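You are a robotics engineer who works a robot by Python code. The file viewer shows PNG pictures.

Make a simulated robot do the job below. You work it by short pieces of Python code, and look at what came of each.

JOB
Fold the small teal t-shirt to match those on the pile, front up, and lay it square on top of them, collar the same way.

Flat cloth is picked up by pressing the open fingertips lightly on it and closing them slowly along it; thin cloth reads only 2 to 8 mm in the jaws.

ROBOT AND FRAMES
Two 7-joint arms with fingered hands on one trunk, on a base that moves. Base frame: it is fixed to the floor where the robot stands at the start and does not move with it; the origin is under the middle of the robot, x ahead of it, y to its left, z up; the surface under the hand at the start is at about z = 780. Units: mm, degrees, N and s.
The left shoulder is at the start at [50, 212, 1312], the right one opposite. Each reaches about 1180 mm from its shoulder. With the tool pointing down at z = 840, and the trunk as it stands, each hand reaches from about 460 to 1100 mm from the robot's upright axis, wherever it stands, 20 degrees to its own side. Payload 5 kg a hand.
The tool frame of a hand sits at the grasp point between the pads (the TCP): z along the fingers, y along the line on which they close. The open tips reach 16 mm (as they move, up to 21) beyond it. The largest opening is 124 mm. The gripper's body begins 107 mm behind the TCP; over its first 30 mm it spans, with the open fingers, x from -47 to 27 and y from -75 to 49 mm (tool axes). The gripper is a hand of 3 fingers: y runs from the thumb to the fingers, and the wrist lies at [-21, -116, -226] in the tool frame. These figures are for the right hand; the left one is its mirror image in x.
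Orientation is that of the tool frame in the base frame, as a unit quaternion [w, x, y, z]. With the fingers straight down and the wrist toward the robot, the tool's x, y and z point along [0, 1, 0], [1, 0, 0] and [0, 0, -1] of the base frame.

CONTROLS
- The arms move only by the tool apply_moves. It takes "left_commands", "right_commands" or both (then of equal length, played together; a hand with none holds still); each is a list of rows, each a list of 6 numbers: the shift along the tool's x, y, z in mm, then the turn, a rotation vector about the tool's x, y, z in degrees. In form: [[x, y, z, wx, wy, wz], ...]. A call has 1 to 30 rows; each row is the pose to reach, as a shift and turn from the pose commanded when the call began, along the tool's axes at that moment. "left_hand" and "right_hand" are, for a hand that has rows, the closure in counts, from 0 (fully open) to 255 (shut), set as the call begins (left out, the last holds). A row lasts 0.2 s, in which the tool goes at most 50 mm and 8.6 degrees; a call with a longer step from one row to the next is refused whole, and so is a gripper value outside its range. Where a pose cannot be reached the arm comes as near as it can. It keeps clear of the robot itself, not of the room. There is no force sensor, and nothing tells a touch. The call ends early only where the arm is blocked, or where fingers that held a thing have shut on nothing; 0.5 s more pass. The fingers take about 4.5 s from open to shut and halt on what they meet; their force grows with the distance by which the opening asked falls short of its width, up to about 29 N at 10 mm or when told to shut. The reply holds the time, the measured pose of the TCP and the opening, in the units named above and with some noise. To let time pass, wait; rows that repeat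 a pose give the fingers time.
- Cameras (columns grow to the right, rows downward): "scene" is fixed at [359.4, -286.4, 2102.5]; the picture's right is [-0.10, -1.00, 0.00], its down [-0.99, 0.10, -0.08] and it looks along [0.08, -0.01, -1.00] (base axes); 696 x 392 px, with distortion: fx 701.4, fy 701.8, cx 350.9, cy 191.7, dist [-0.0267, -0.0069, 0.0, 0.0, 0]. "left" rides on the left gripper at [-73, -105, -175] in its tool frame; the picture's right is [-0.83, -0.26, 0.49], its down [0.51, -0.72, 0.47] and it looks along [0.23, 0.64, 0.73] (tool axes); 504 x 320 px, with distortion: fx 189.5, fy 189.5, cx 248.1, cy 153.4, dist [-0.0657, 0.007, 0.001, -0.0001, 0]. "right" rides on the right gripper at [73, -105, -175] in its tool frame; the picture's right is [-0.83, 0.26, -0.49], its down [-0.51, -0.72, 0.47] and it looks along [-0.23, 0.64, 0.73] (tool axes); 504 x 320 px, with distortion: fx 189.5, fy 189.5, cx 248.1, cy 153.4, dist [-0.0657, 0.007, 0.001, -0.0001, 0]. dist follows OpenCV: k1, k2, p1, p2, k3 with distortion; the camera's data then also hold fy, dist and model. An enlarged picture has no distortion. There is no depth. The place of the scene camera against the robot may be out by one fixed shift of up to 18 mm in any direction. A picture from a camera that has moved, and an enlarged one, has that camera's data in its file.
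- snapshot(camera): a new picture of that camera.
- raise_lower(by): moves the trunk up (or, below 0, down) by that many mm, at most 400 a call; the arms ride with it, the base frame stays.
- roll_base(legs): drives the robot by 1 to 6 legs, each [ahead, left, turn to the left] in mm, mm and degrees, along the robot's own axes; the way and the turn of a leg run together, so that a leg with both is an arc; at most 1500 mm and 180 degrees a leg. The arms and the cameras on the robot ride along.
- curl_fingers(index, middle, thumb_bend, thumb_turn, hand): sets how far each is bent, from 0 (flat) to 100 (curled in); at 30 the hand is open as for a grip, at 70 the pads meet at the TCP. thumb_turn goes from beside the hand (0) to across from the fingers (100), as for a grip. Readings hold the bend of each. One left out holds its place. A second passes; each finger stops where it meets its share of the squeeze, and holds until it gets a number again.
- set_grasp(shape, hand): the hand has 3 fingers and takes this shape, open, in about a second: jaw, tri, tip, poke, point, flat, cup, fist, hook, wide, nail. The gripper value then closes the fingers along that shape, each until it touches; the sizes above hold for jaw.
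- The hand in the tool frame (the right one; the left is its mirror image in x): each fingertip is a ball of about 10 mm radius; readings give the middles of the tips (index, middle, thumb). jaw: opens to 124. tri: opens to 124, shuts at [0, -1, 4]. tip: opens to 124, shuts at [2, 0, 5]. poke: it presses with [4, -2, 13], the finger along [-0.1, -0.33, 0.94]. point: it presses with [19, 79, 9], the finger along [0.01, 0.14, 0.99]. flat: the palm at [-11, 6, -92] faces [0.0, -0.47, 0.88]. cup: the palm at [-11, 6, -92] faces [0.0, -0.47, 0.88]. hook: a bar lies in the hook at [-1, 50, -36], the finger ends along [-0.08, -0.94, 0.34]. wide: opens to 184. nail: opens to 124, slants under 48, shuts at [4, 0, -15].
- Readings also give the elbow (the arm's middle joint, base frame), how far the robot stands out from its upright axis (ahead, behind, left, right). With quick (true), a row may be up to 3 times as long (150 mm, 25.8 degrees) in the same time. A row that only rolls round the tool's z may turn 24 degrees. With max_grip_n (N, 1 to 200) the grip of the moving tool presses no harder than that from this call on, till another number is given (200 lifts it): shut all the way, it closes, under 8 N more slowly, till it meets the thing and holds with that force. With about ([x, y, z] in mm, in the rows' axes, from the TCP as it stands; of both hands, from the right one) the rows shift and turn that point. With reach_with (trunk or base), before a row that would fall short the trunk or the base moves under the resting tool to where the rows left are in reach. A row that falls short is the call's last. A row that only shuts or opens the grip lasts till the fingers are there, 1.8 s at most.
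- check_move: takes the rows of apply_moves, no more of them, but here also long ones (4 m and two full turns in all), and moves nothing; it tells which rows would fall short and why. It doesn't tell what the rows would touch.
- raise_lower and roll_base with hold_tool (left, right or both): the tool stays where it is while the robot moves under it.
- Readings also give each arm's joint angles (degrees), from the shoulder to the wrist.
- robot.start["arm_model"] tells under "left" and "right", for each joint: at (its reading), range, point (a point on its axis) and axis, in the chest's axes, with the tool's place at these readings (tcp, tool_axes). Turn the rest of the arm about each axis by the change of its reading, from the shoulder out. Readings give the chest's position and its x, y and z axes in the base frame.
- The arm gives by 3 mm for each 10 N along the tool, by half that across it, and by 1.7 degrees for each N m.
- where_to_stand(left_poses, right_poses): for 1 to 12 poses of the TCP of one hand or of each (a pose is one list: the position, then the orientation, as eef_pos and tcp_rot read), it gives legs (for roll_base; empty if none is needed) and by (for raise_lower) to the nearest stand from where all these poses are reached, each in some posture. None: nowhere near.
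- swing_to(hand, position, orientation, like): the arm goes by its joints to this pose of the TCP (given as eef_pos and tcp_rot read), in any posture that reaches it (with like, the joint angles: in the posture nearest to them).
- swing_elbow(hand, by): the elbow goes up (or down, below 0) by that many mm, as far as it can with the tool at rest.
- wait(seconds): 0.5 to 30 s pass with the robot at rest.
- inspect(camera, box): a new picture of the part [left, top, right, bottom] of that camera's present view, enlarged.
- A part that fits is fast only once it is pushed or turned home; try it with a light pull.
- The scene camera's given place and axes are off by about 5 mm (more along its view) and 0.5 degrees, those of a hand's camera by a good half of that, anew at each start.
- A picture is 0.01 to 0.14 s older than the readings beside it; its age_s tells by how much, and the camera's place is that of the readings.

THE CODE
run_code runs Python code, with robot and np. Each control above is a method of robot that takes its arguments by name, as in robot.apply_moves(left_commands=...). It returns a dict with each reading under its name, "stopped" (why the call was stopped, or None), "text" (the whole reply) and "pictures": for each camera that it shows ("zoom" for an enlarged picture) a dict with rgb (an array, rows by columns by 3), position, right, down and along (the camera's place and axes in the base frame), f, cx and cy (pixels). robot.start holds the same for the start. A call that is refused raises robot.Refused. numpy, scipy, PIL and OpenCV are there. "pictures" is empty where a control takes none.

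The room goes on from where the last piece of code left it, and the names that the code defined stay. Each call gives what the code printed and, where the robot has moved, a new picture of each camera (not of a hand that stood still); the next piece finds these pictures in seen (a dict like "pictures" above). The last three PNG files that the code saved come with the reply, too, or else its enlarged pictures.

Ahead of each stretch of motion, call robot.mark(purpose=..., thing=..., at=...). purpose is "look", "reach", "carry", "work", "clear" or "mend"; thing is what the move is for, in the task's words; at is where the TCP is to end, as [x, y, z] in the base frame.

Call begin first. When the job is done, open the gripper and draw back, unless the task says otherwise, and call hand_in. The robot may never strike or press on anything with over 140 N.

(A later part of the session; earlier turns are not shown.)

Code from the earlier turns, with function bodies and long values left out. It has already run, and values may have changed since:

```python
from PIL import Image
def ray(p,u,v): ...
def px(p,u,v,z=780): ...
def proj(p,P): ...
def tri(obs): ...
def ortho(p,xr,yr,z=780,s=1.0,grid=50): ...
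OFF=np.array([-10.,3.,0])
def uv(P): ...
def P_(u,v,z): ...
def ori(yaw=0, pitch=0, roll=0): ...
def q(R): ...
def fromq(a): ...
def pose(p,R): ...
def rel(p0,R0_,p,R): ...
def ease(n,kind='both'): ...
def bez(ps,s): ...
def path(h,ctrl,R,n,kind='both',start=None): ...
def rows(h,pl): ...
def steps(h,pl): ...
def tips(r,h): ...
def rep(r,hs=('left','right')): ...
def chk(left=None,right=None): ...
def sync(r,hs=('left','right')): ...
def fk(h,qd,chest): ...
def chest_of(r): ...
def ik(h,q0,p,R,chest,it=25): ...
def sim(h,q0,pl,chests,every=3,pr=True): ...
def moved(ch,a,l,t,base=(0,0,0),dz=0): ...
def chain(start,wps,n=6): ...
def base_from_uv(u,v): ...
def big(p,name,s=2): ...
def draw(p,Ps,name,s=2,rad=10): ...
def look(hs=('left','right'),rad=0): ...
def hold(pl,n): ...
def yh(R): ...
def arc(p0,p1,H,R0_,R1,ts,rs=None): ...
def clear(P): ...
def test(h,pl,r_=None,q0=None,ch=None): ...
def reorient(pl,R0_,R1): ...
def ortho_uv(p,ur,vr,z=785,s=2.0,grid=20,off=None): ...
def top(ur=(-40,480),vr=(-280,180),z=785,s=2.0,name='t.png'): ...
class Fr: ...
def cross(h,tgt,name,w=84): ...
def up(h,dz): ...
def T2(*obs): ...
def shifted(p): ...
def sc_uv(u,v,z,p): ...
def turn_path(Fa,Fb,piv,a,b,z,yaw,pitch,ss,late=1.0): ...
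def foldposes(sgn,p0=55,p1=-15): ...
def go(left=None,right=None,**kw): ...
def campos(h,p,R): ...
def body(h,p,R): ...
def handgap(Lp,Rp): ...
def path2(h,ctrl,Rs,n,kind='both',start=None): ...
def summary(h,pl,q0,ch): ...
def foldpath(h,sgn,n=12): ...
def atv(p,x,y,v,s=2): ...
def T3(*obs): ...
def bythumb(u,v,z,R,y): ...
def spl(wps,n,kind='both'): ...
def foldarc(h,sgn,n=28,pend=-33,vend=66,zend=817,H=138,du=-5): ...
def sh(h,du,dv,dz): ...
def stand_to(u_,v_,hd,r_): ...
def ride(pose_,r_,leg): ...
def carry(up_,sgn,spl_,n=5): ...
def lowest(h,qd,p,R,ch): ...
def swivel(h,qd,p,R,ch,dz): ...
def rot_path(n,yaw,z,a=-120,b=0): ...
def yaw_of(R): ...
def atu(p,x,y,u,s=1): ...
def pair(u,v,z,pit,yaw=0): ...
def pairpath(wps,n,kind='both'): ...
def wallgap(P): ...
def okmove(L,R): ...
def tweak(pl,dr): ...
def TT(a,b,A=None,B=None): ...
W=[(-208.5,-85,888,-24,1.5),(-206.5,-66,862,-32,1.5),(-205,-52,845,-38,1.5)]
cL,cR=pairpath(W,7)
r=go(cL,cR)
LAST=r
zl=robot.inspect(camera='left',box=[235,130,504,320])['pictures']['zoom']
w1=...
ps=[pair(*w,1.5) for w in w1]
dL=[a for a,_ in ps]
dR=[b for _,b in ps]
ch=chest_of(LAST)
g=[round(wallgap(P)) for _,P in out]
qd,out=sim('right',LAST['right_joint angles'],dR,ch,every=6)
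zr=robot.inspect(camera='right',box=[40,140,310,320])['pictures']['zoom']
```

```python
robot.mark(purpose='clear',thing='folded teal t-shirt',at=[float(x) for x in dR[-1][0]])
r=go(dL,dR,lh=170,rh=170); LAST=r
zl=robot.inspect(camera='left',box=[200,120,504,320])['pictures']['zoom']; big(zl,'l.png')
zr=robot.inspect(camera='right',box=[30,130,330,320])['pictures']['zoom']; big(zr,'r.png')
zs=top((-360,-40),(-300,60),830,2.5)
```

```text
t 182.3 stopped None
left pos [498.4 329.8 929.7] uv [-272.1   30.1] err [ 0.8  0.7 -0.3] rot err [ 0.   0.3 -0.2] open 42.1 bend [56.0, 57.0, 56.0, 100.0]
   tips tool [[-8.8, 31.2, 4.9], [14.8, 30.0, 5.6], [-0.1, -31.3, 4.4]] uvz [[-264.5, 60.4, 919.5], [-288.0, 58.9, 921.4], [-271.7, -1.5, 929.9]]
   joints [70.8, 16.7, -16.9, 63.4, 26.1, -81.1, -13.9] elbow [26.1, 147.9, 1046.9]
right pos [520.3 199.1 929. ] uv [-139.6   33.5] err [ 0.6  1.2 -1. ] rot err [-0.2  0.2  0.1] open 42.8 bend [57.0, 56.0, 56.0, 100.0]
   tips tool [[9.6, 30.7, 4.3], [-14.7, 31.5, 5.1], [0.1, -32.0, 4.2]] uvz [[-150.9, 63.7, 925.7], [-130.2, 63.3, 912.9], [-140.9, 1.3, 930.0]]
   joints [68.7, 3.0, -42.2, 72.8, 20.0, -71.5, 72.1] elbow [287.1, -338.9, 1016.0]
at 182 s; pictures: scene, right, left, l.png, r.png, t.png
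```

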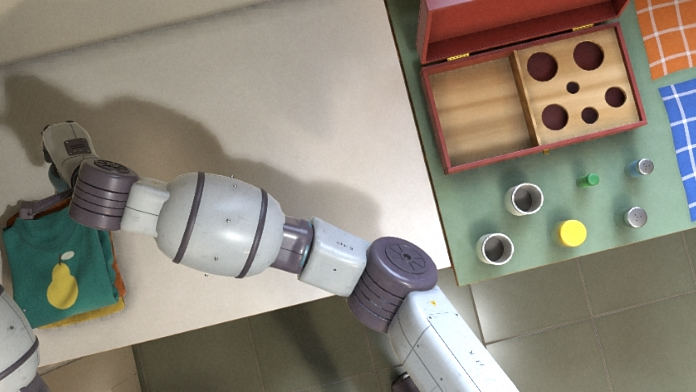

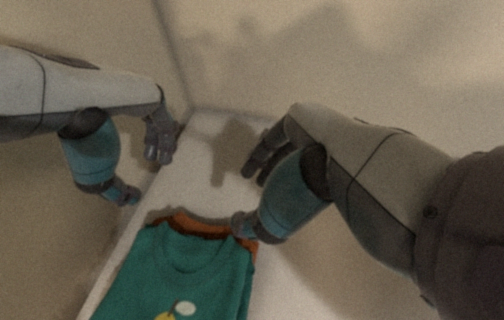

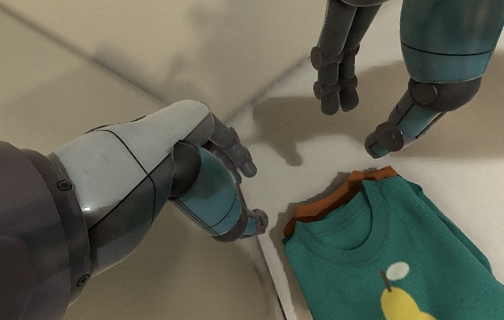

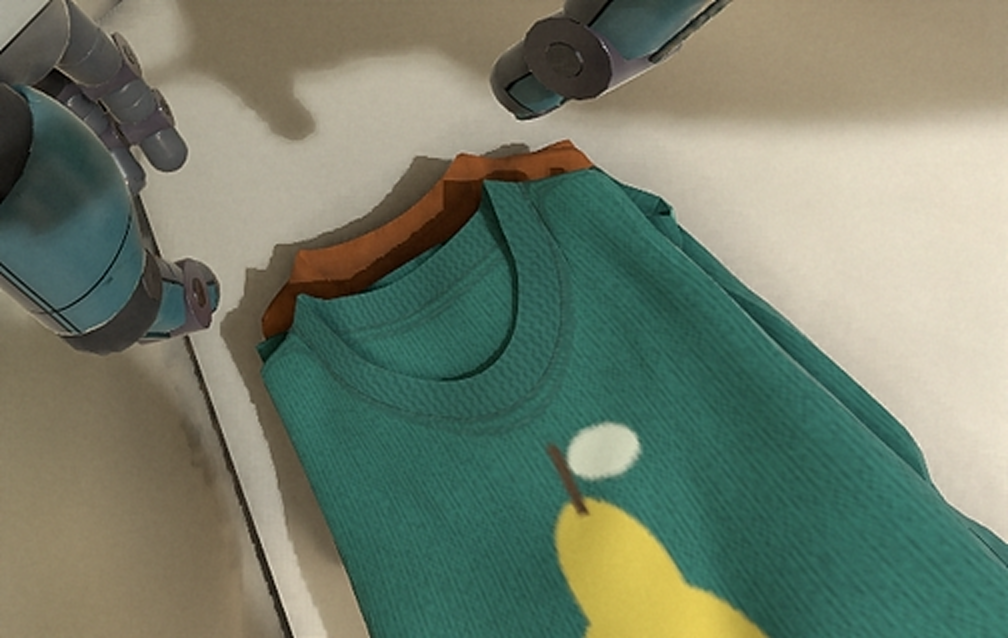

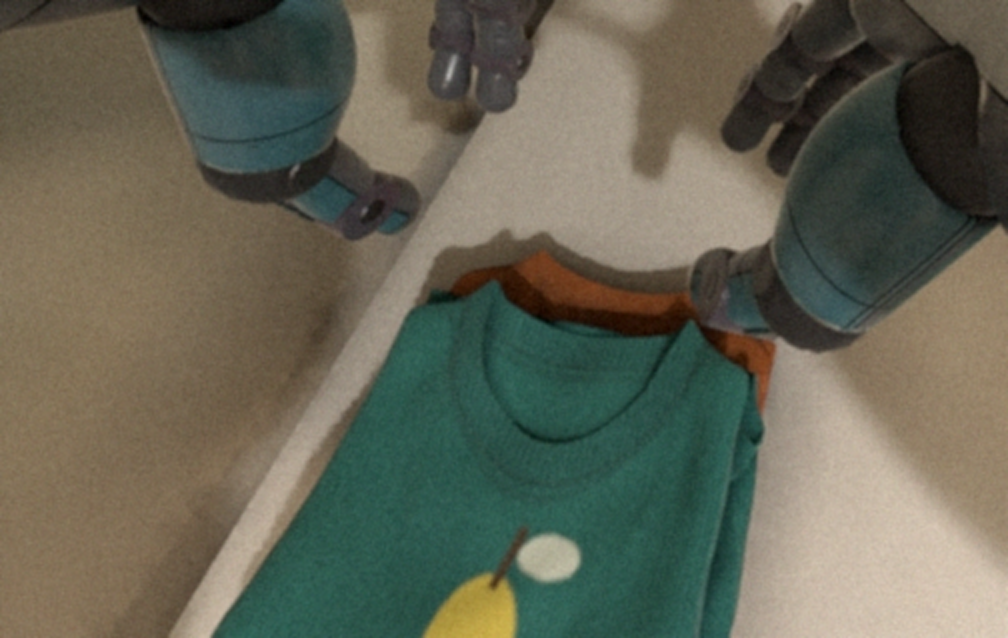

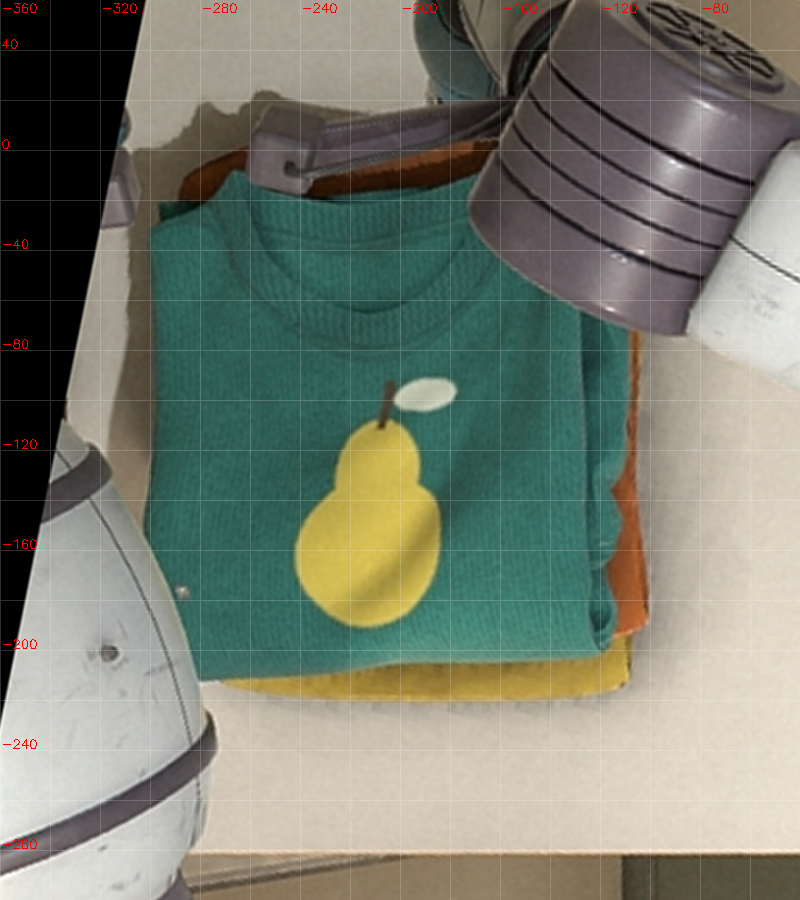

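```python
for n,a,b in [('teal neck R',(484,181),(694,320)),('teal neck L',(298,295),(495,280)),('teal sh R',(594,168),(753,375)),('teal sh L',(262,370),(412,310)),('orange neck L',(299,250),(542,250)),('orange sh R',(567,141),(773,343)),('stem top',(551,447),(523,529)),('stem base',(583,513),(494,586)),('leaf tip',(638,440),(580,562))]:
    print(n,*TT(a,b,zl,zr))
for z0 in (812,820):
  print(z0,[uv(px(zl,x/2,y/2,z0)).round(1) for x,y in [(461,154),(299,250),(567,141)]],[uv(px(zr,x/2,y/2,z0)).round(1) for x,y in [(542,250),(773,343)]])
for z0 in (825,835):
  print(z0,[uv(px(zl,x/2,y/2,z0)).round(1) for x,y in [(484,181),(298,295),(594,168),(262,370)]])
zs=robot.inspect(camera='scene',box=[0,190,200,340])['pictures']['zoom']; big(zs,'s.png')
for n,p in [('stem base',(583,513))]:
    pass
print(zs['rgb'].shape)
```

```text
teal neck R [-1.585e+02 -5.000e-01  8.370e+02] [1.9 1.9]
teal neck L [-254.2  -12.7  854.6] [2.5 2.5]
teal sh R [-123.8  -16.   846.1] [1.8 1.8]
teal sh L [-286.4  -35.5  852.3] [3. 3.]
orange neck L [-250.9   10.9  828.9] [2.3 2.3]
orange sh R [-119.     2.8  818.5] [1.4 1.4]
stem top [-194.7  -93.3  852.1] [2.1 2.1]
stem base [-197.7 -112.6  848.9] [1.7 1.7]
leaf tip [-169.7  -97.9  847.7] [0.8 0.8]
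812 [array([-158.1,   22.4]), array([-256. ,   16.9]), array([-117.9,    5.4])] [array([-257.8,   11.5]), array([-118.9,    2.3])]
820 [array([-158.6,   20.5]), array([-253.9,   15.1]), array([-119.5,    3.9])] [array([-254.2,   10.1]), array([-118.7,    1.2])]
825 [array([-158. ,    3.5]), array([-263.9,   -5.9]), array([-119.6,  -11.6]), array([-298.8,  -30.9])]
835 [array([-158.7,    1.7]), array([-260.8,   -7.4]), array([-121.7,  -12.9]), array([-294.6,  -31.5])]
(390, 696, 3)
at 182 s; pictures: s.png
```

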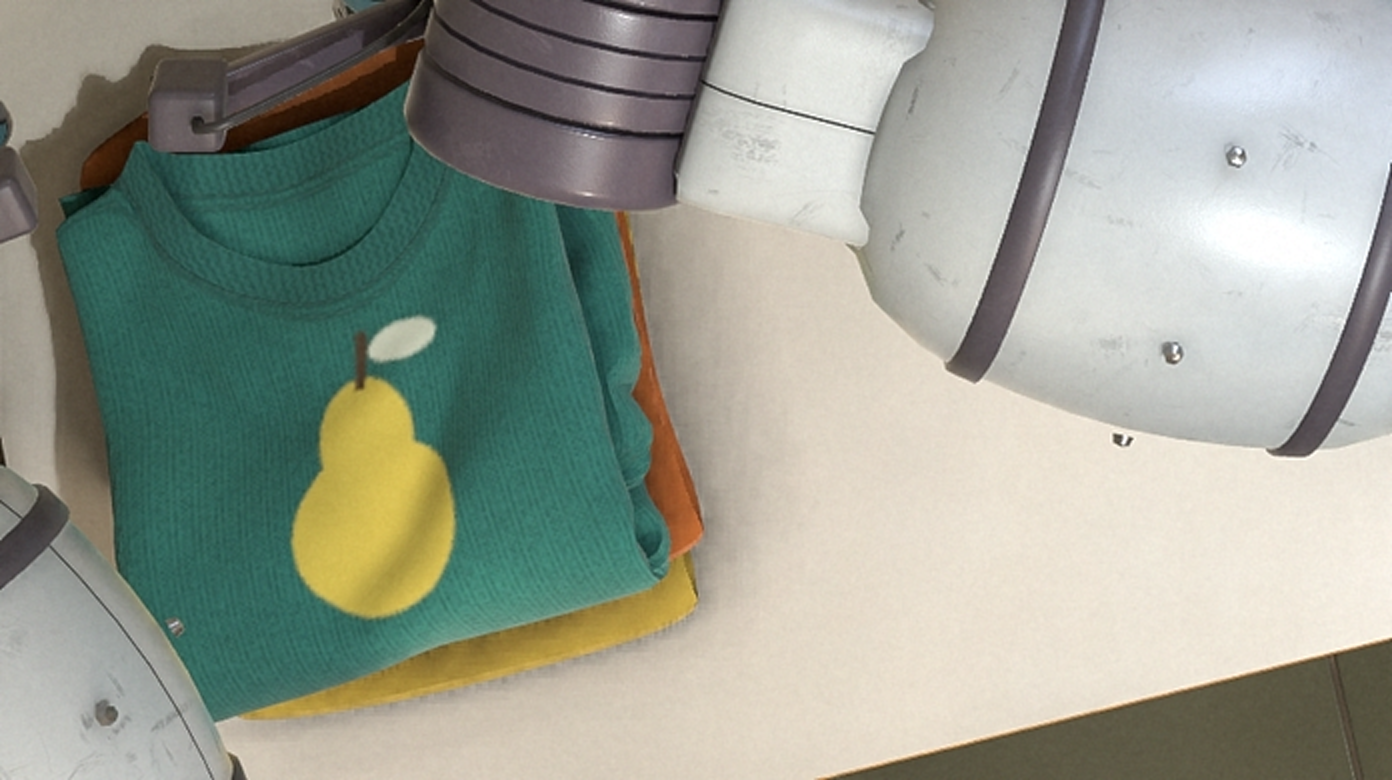

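```python
W=[(-205,31,930,-8,1.5),(-192,10,975,-3,3),(-150,-110,1010,7,10),(-80,-249,1020,18,20.4)]
eL,eR=pairpath(W,16)
print(steps('left',eL),steps('right',eR))
ch=chest_of(LAST)
qd,out=sim('left',LAST['left_joint angles'],eL,ch,every=4); g=[round(wallgap(P)) for _,P in out]; print(g)
qd,out=sim('right',LAST['right_joint angles'],eR,ch,every=4)
test('right',eR)
print(robot.check_move(left_commands=rows('left',eL),right_commands=rows('right',eR))['text'][:400])
```

```text
(np.float64(33.4), np.float64(2.7)) (np.float64(29.5), np.float64(2.7))
left 4 [ 66.  19. -14.  79.  26. -85.  -8.] elbow uvz [-166. -497.] 1018.0 wrist [-247. -106.] 1210.0 e0.000
left 8 [ 51.  23.  -9. 106.  23. -89.   2.] elbow uvz [-168. -595.] 952.0 wrist [-196. -245.] 1222.0 e0.000
left 12 [ 37.  24.  -5. 128.  16. -91.  12.] elbow uvz [-143. -691.] 902.0 wrist [-126. -373.] 1210.0 e0.000
left 16 [ 28.  23.  -4. 139.   8. -91.  16.] elbow uvz [-116. -745.] 881.0 wrist [ -77. -440.] 1200.0 e0.001
[49, 53, 59, 67, 72, 72, 73, 77, 84, 93, 103, 116, 130, 145, 157, 164]
right 4 [ 68.   6. -43.  84.  17. -75.  73.] elbow uvz [ 388. -270.] 1008.0 wrist [ 14. -92.] 1168.0 e0.000
right 8 [ 62.  12. -47. 104.  13. -79.  74.] elbow uvz [ 443. -290.] 974.0 wrist [  62. -199.] 1180.0 e0.000
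right 12 [ 55.  18. -50. 121.   8. -78.  73.] elbow uvz [ 506. -315.] 948.0 wrist [ 123. -291.] 1170.0 e0.000
right 16 [ 52.  22. -52. 129.   5. -76.  72.] elbow uvz [ 547. -331.] 938.0 wrist [ 164. -337.] 1160.0 e0.000
right clear jars/wall/pile+table [ 23. 315.  90.] at [15  0 15] elbow 75.0 129.0 j6 -79.0 j7 72.0 74.0 err 0.3 end [ 52.  22. -52. 129.   5. -76.  72.]
every row is in reach
left fingertips at the last pose, as now bent (base frame): [[249.0, 167.0, 1023.0], [236.0, 187.0, 1025.0], [193.0, 146.0, 1006.0]]
right fingertips at the last pose, as now bent (base frame): [[301.0, 65.0, 1029.0], [315.0, 49.0, 1018.0], [254.0, 30.0, 1006.0]]
at 182 s; pictures: scene
```

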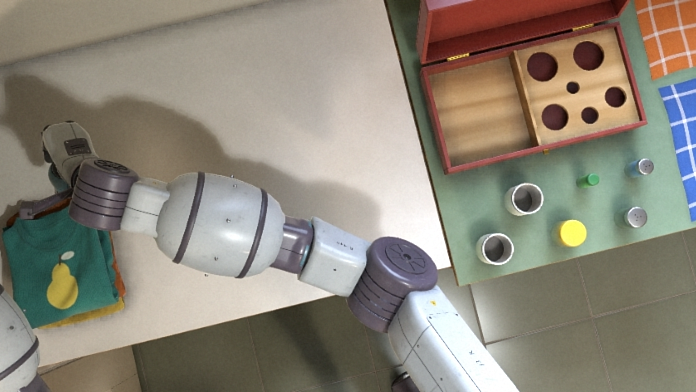

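```python
for end in [(-130,-245,1060,14,8),(-140,-250,1080,18,6),(-140,-240,1100,22,6),(-120,-240,1100,25,10)]:
    W=[(-205,31,930,-8,1.5),(-196,8,985,-2,2),((-196+end[0])/2,-110,(985+end[2])/2+15,end[3]*0.5,end[4]*0.55),end]
    eL,eR=pairpath(W,16)
    print(end,steps('left',eL))
    qd,out=sim('left',LAST['left_joint angles'],eL,ch,pr=False); print(' wall',min(round(wallgap(P)) for _,P in out),qd.round())
    test('right',eR); qd,out=sim('right',LAST['right_joint angles'],eR,ch,every=16)
    print(' ',robot.check_move(left_commands=rows('left',eL),right_commands=rows('right',eR))['text'][:22])
```

```text
(-130, -245, 1060, 14, 8) (np.float64(32.0), np.float64(2.0))
 wall 48 [ 36.  28.   4. 131.  30. -93.   4.]
right clear jars/wall/pile+table [ 68. 314.  99.] at [15  0 15] elbow 75.0 125.0 j6 -95.0 j7 73.0 81.0 err 0.2 end [ 58.  11. -56. 125.  -2. -95.  81.]
right 16 [ 58.  11. -56. 125.  -2. -95.  81.] elbow uvz [ 442. -315.] 951.0 wrist [  88. -373.] 1211.0 e0.000
  every row is in reach

(-140, -250, 1080, 18, 6) (np.float64(32.0), np.float64(2.3))
 wall 48 [ 35.  28.   7. 132.  33. -90.   2.]
right clear jars/wall/pile+table [ 85. 314. 105.] at [15  0 15] elbow 75.0 126.0 j6 -97.0 j7 73.0 82.0 err 0.2 end [ 60.   9. -58. 126.  -7. -97.  82.]
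right 16 [ 60.   9. -58. 126.  -7. -97.  82.] elbow uvz [ 422. -311.] 958.0 wrist [  74. -396.] 1220.0 e0.000
  every row is in reach

(-140, -240, 1100, 22, 6) (np.float64(31.5), np.float64(2.7))
 wall 48 [ 36.  27.   8. 132.  33. -87.   1.]
right clear jars/wall/pile+table [ 90. 314. 113.] at [15  0 15] elbow 75.0 126.0 j6 -96.0 j7 73.0 81.0 err 0.2 end [ 62.   9. -59. 126.  -9. -96.  81.]
right 16 [ 62.   9. -59. 126.  -9. -96.  81.] elbow uvz [ 421. -301.] 967.0 wrist [  75. -395.] 1228.0 e0.000
  every row is in reach

(-120, -240, 1100, 25, 10) (np.float64(32.4), np.float64(3.1))
 wall 48 [ 34.  26.   6. 136.  26. -86.   6.]
right clear jars/wall/pile+table [ 64. 314. 108.] at [15  0 15] elbow 75.0 129.0 j6 -91.0 j7 73.0 78.0 err 0.2 end [ 60.  14. -58. 129.  -8. -91.  78.]
right 16 [ 60.  14. -58. 129.  -8. -91.  78.] elbow uvz [ 458. -301.] 962.0 wrist [ 107. -386.] 1218.0 e0.000
  every row is in reach
at 182 s; pictures: scene
```

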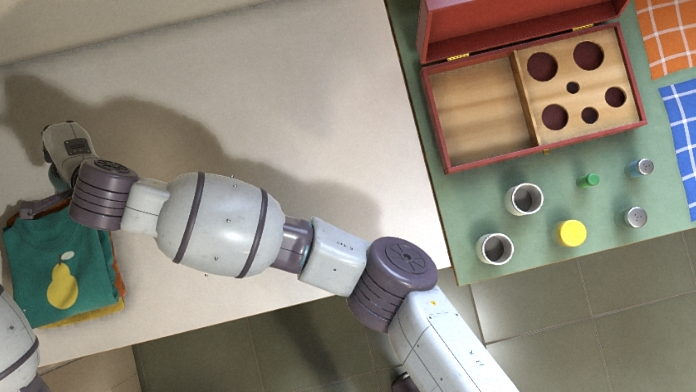

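```python
end=(-140,-250,1080,18,6)
W=[(-205,31,930,-8,1.5),(-196,8,985,-2,2),((-196+end[0])/2,-110,(985+end[2])/2+15,end[3]*0.5,end[4]*0.55),end]
eL,eR=pairpath(W,16)
robot.mark(purpose='clear',thing='folded teal t-shirt',at=[float(x) for x in eR[-1][0]])
r=go(eL,eR,lh=0,rh=0); LAST=r
zs=top((-360,-40),(-300,60),830,2.5)
zl=robot.inspect(camera='left',box=[220,110,390,220])['pictures']['zoom']; big(zl,'l.png')
zr=robot.inspect(camera='right',box=[130,125,300,235])['pictures']['zoom']; big(zr,'r.png')
```

```text
t 186.0 stopped None
left pos [ 224.2  225.  1079.6] uv [-206.7 -256. ] err [ 0.8  0.7 -0.4] rot err [-0.1  0.  -0.2] open 118.1 bend [30.0, 30.0, 34.0, 97.0]
   tips tool [[-8.7, 71.6, 3.6], [16.8, 71.8, 5.8], [-0.3, -72.9, 2.0]] uvz [[-205.5, -186.1, 1097.4], [-231.0, -188.6, 1097.9], [-199.6, -324.4, 1055.2]]
   joints [35.6, 27.9, 7.6, 131.6, 33.3, -89.7, 1.1] elbow [-225.0, 126.1, 916.1]
right pos [ 256.3   95.7 1079.1] uv [ -74.2 -242.4] err [ 0.6  0.4 -0.9] rot err [-0.2  0.1 -0.1] open 114.1 bend [31.0, 30.0, 34.0, 97.0]
   tips tool [[9.2, 70.9, 4.4], [-16.3, 71.0, 3.3], [-0.2, -72.4, 1.1]] uvz [[-91.3, -176.6, 1101.6], [-69.1, -170.5, 1090.5], [-67.4, -310.6, 1055.9]]
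   joints [59.6, 8.8, -58.1, 125.4, -7.4, -97.1, 81.4] elbow [256.0, -404.0, 957.0]
at 187 s; pictures: scene, right, left, t.png, l.png, r.png
```

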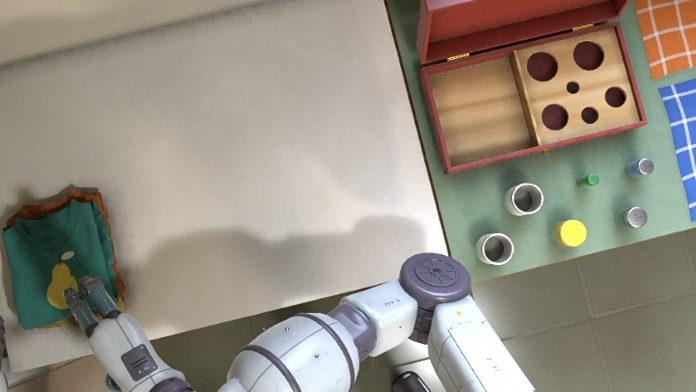

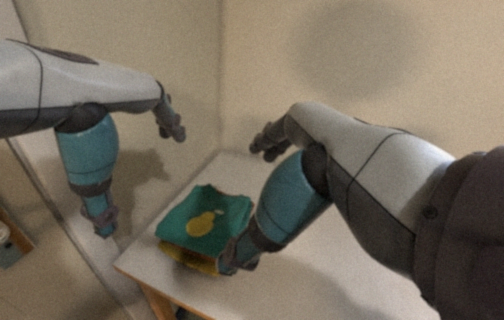

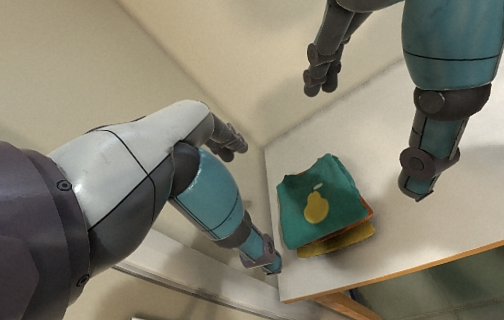

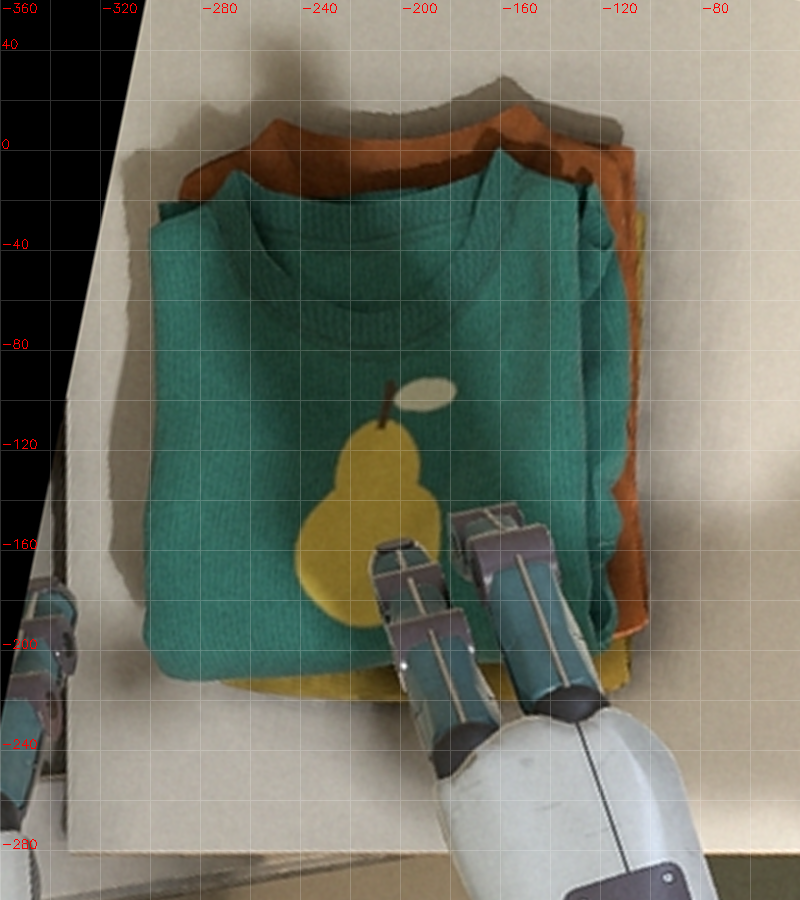

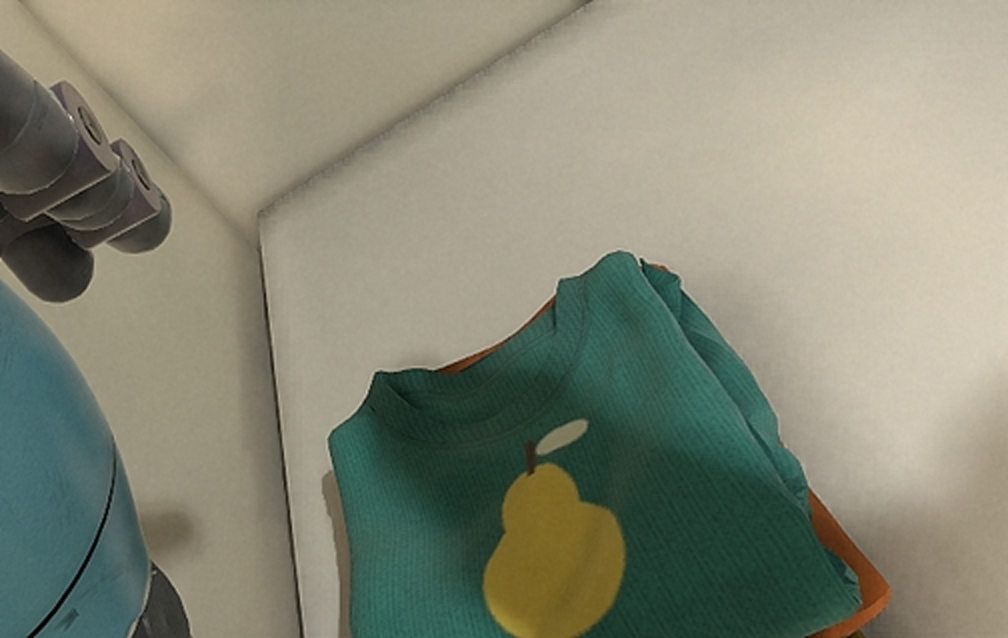

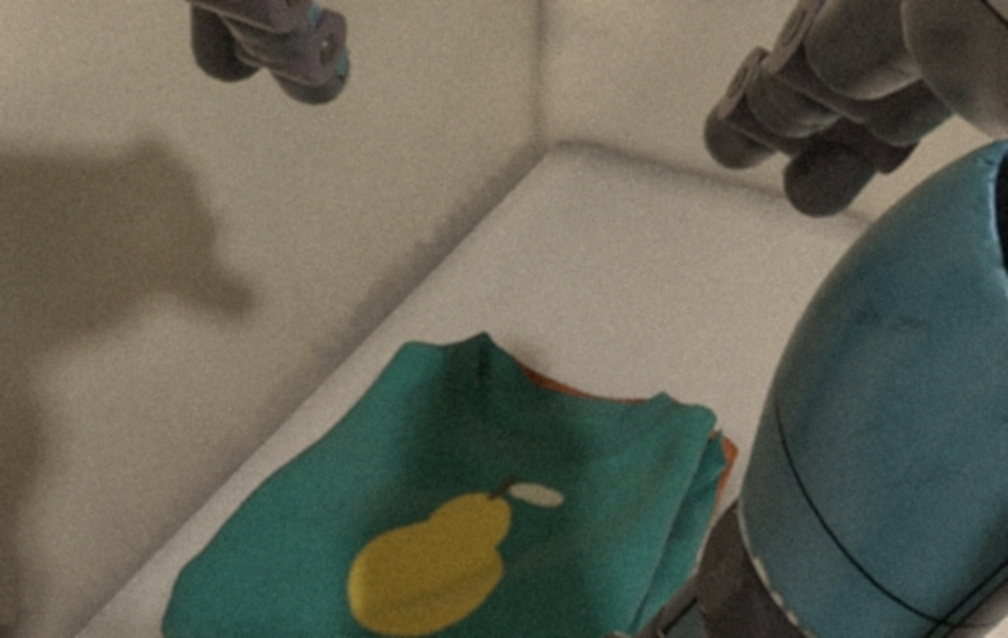

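```python
zl=robot.inspect(camera='left',box=[240,145,420,265])['pictures']['zoom']; big(zl,'l.png')
zr=robot.inspect(camera='right',box=[125,175,295,285])['pictures']['zoom']; big(zr,'r.png')
zs=robot.inspect(camera='scene',box=[0,180,270,335])['pictures']['zoom']; big(zs,'s.png')
```

```text
at 190 s; pictures: l.png, r.png, s.png
```

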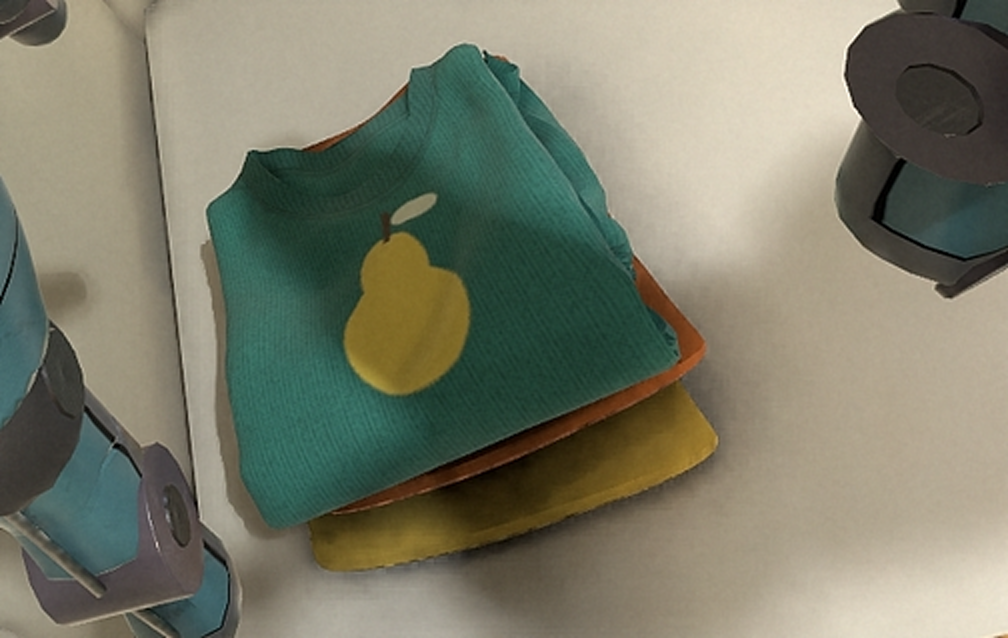

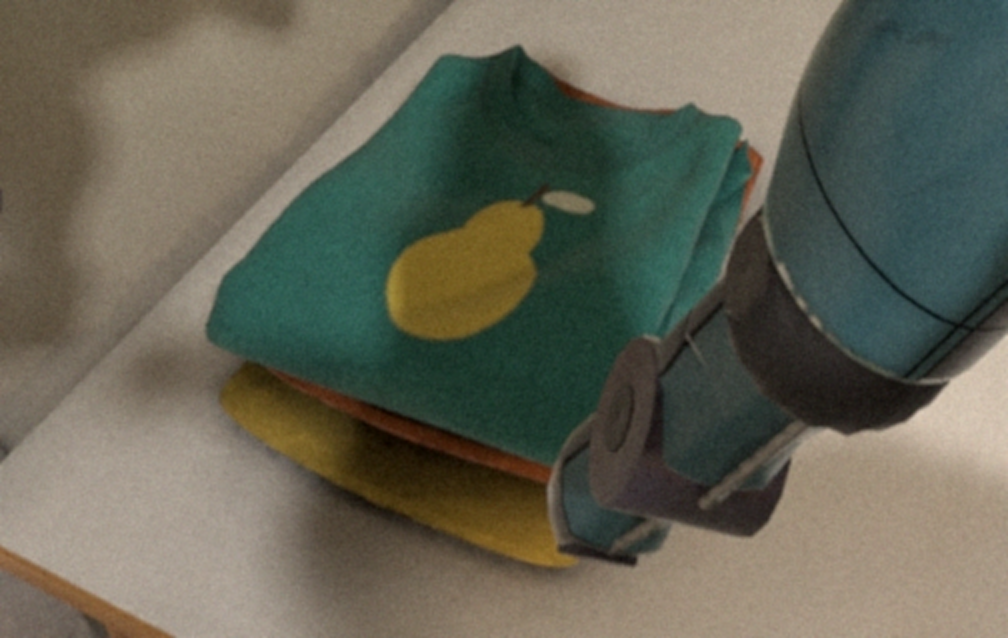

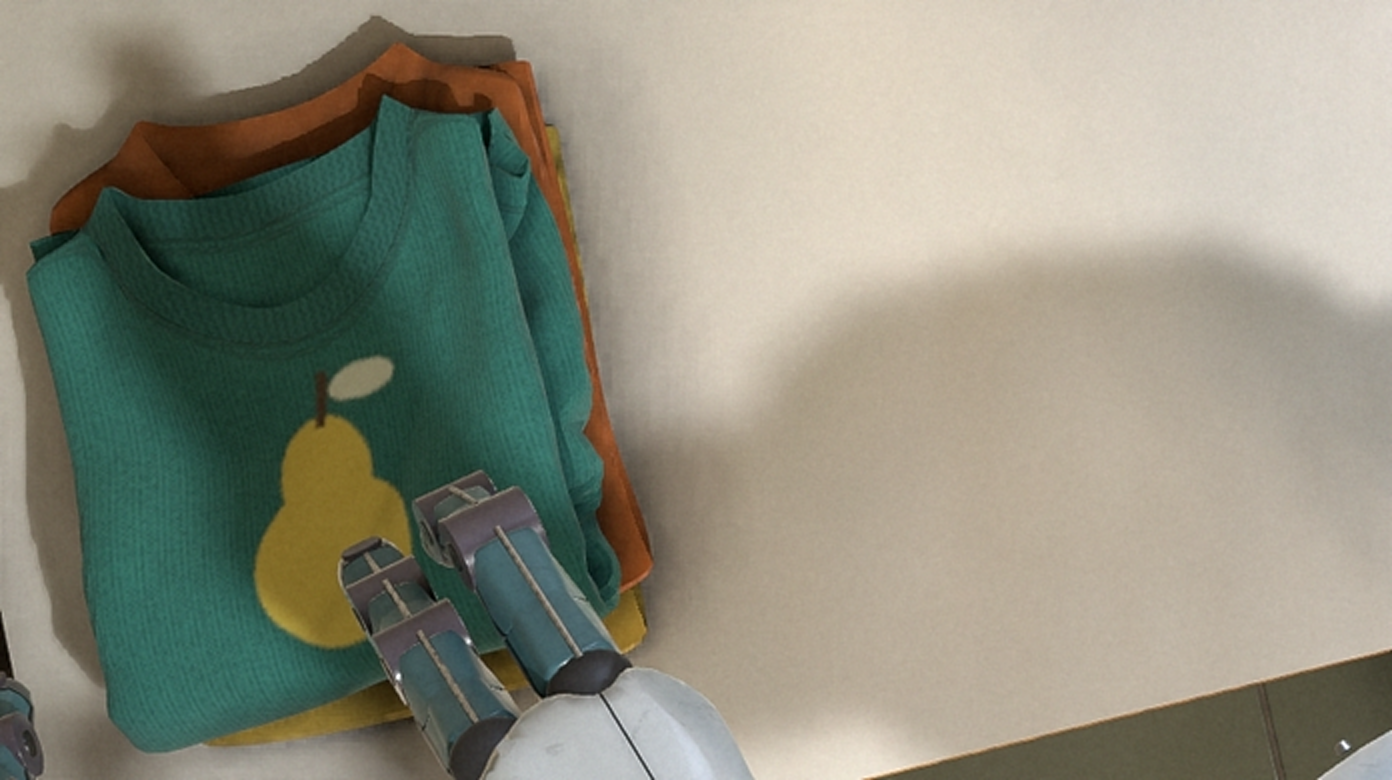

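```python
zs2=dict(zs); zs2['position']=np.array(zs['position'])+OFF
pts={}
for n,a,b in [('neck L',(106,187),(249,151)),('neck R',(386,96),(413,69)),('sh L',(28,272),(207,208)),('sh R',(480,118),(470,45)),('fold L',(140,748),(272,527)),('fold R',(612,608),(678,362)),('stem base',(320,426),(387,240)),('orange fold R',(651,568),(705,350)),('yellow fold R',(642,640),(717,445))]:
    X,res=T3((zs2,a[0]/2,a[1]/2),(zl,b[0]/2,b[1]/2)); pts[n]=X; print(n,X,res)
oL=uv(px(zs2,141/2,123/2,812)); oR=uv(px(zs2,399/2,44/2,812)); print('orange neck',oL.round(1),oR.round(1))
nm=(pts['neck L']+pts['neck R'])/2; fm=(pts['fold L']+pts['fold R'])/2
print('teal centre',((nm+fm)/2).round(1),'length',np.linalg.norm((nm-fm)[:2]).round(),'width',np.linalg.norm((pts['sh L']-pts['sh R'])[:2]).round(),np.linalg.norm((pts['fold L']-pts['fold R'])[:2]).round(),'axis deg',np.degrees(np.arctan2(-(nm-fm)[0],(nm-fm)[1])).round(1))
a=robot.start['pictures']['scene']['rgb']; b=robot.snapshot(camera='scene')['pictures']['scene']['rgb']
Image.fromarray(np.vstack([a,b])).save('cmp.png')
```

```text
neck L [-257.6  -10.9  847.5] [0.2 0.2]
neck R [-1.581e+02 -5.000e-01  8.351e+02] [0.4 0.4]
sh L [-291.5  -33.9  845.3] [0.3 0.3]
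sh R [-124.2  -17.6  846.5] [2. 2.]
fold L [-289.9 -208.8  835.2] [1.4 1.4]
fold R [-116.2 -200.3  836.6] [0. 0.]
stem base [-197.1 -113.2  854.7] [0.2 0.2]
orange fold R [-106.4 -189.2  817.1] [0.4 0.4]
yellow fold R [-120.5 -214.3  799.7] [0. 0.]
orange neck [-256.3   14.7] [-157.6   20.9]
teal centre [-205.4 -105.1  838.6] length 199.0 width 168.0 174.0 axis deg 1.4
at 192 s; pictures: cmp.png
```

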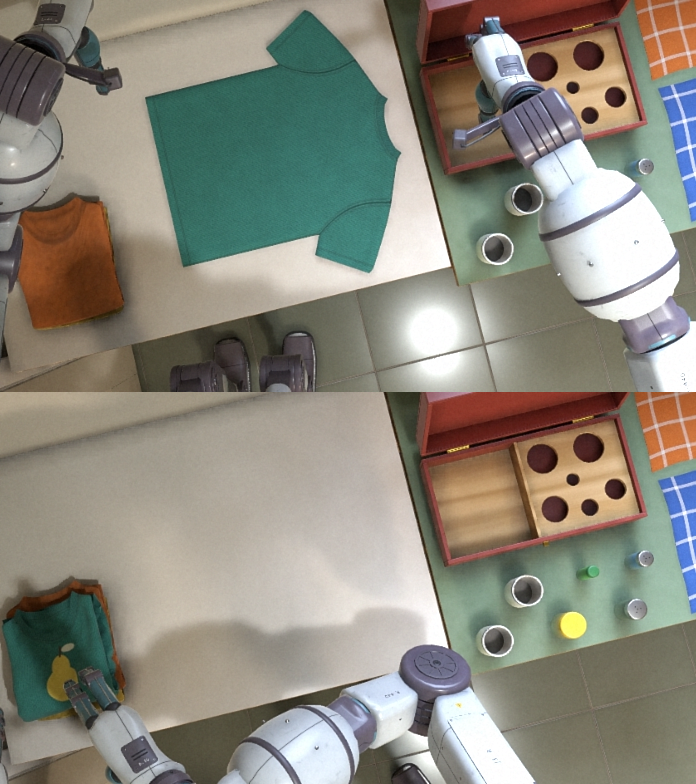

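Request:
hand_in()

```text
Handed in.
```

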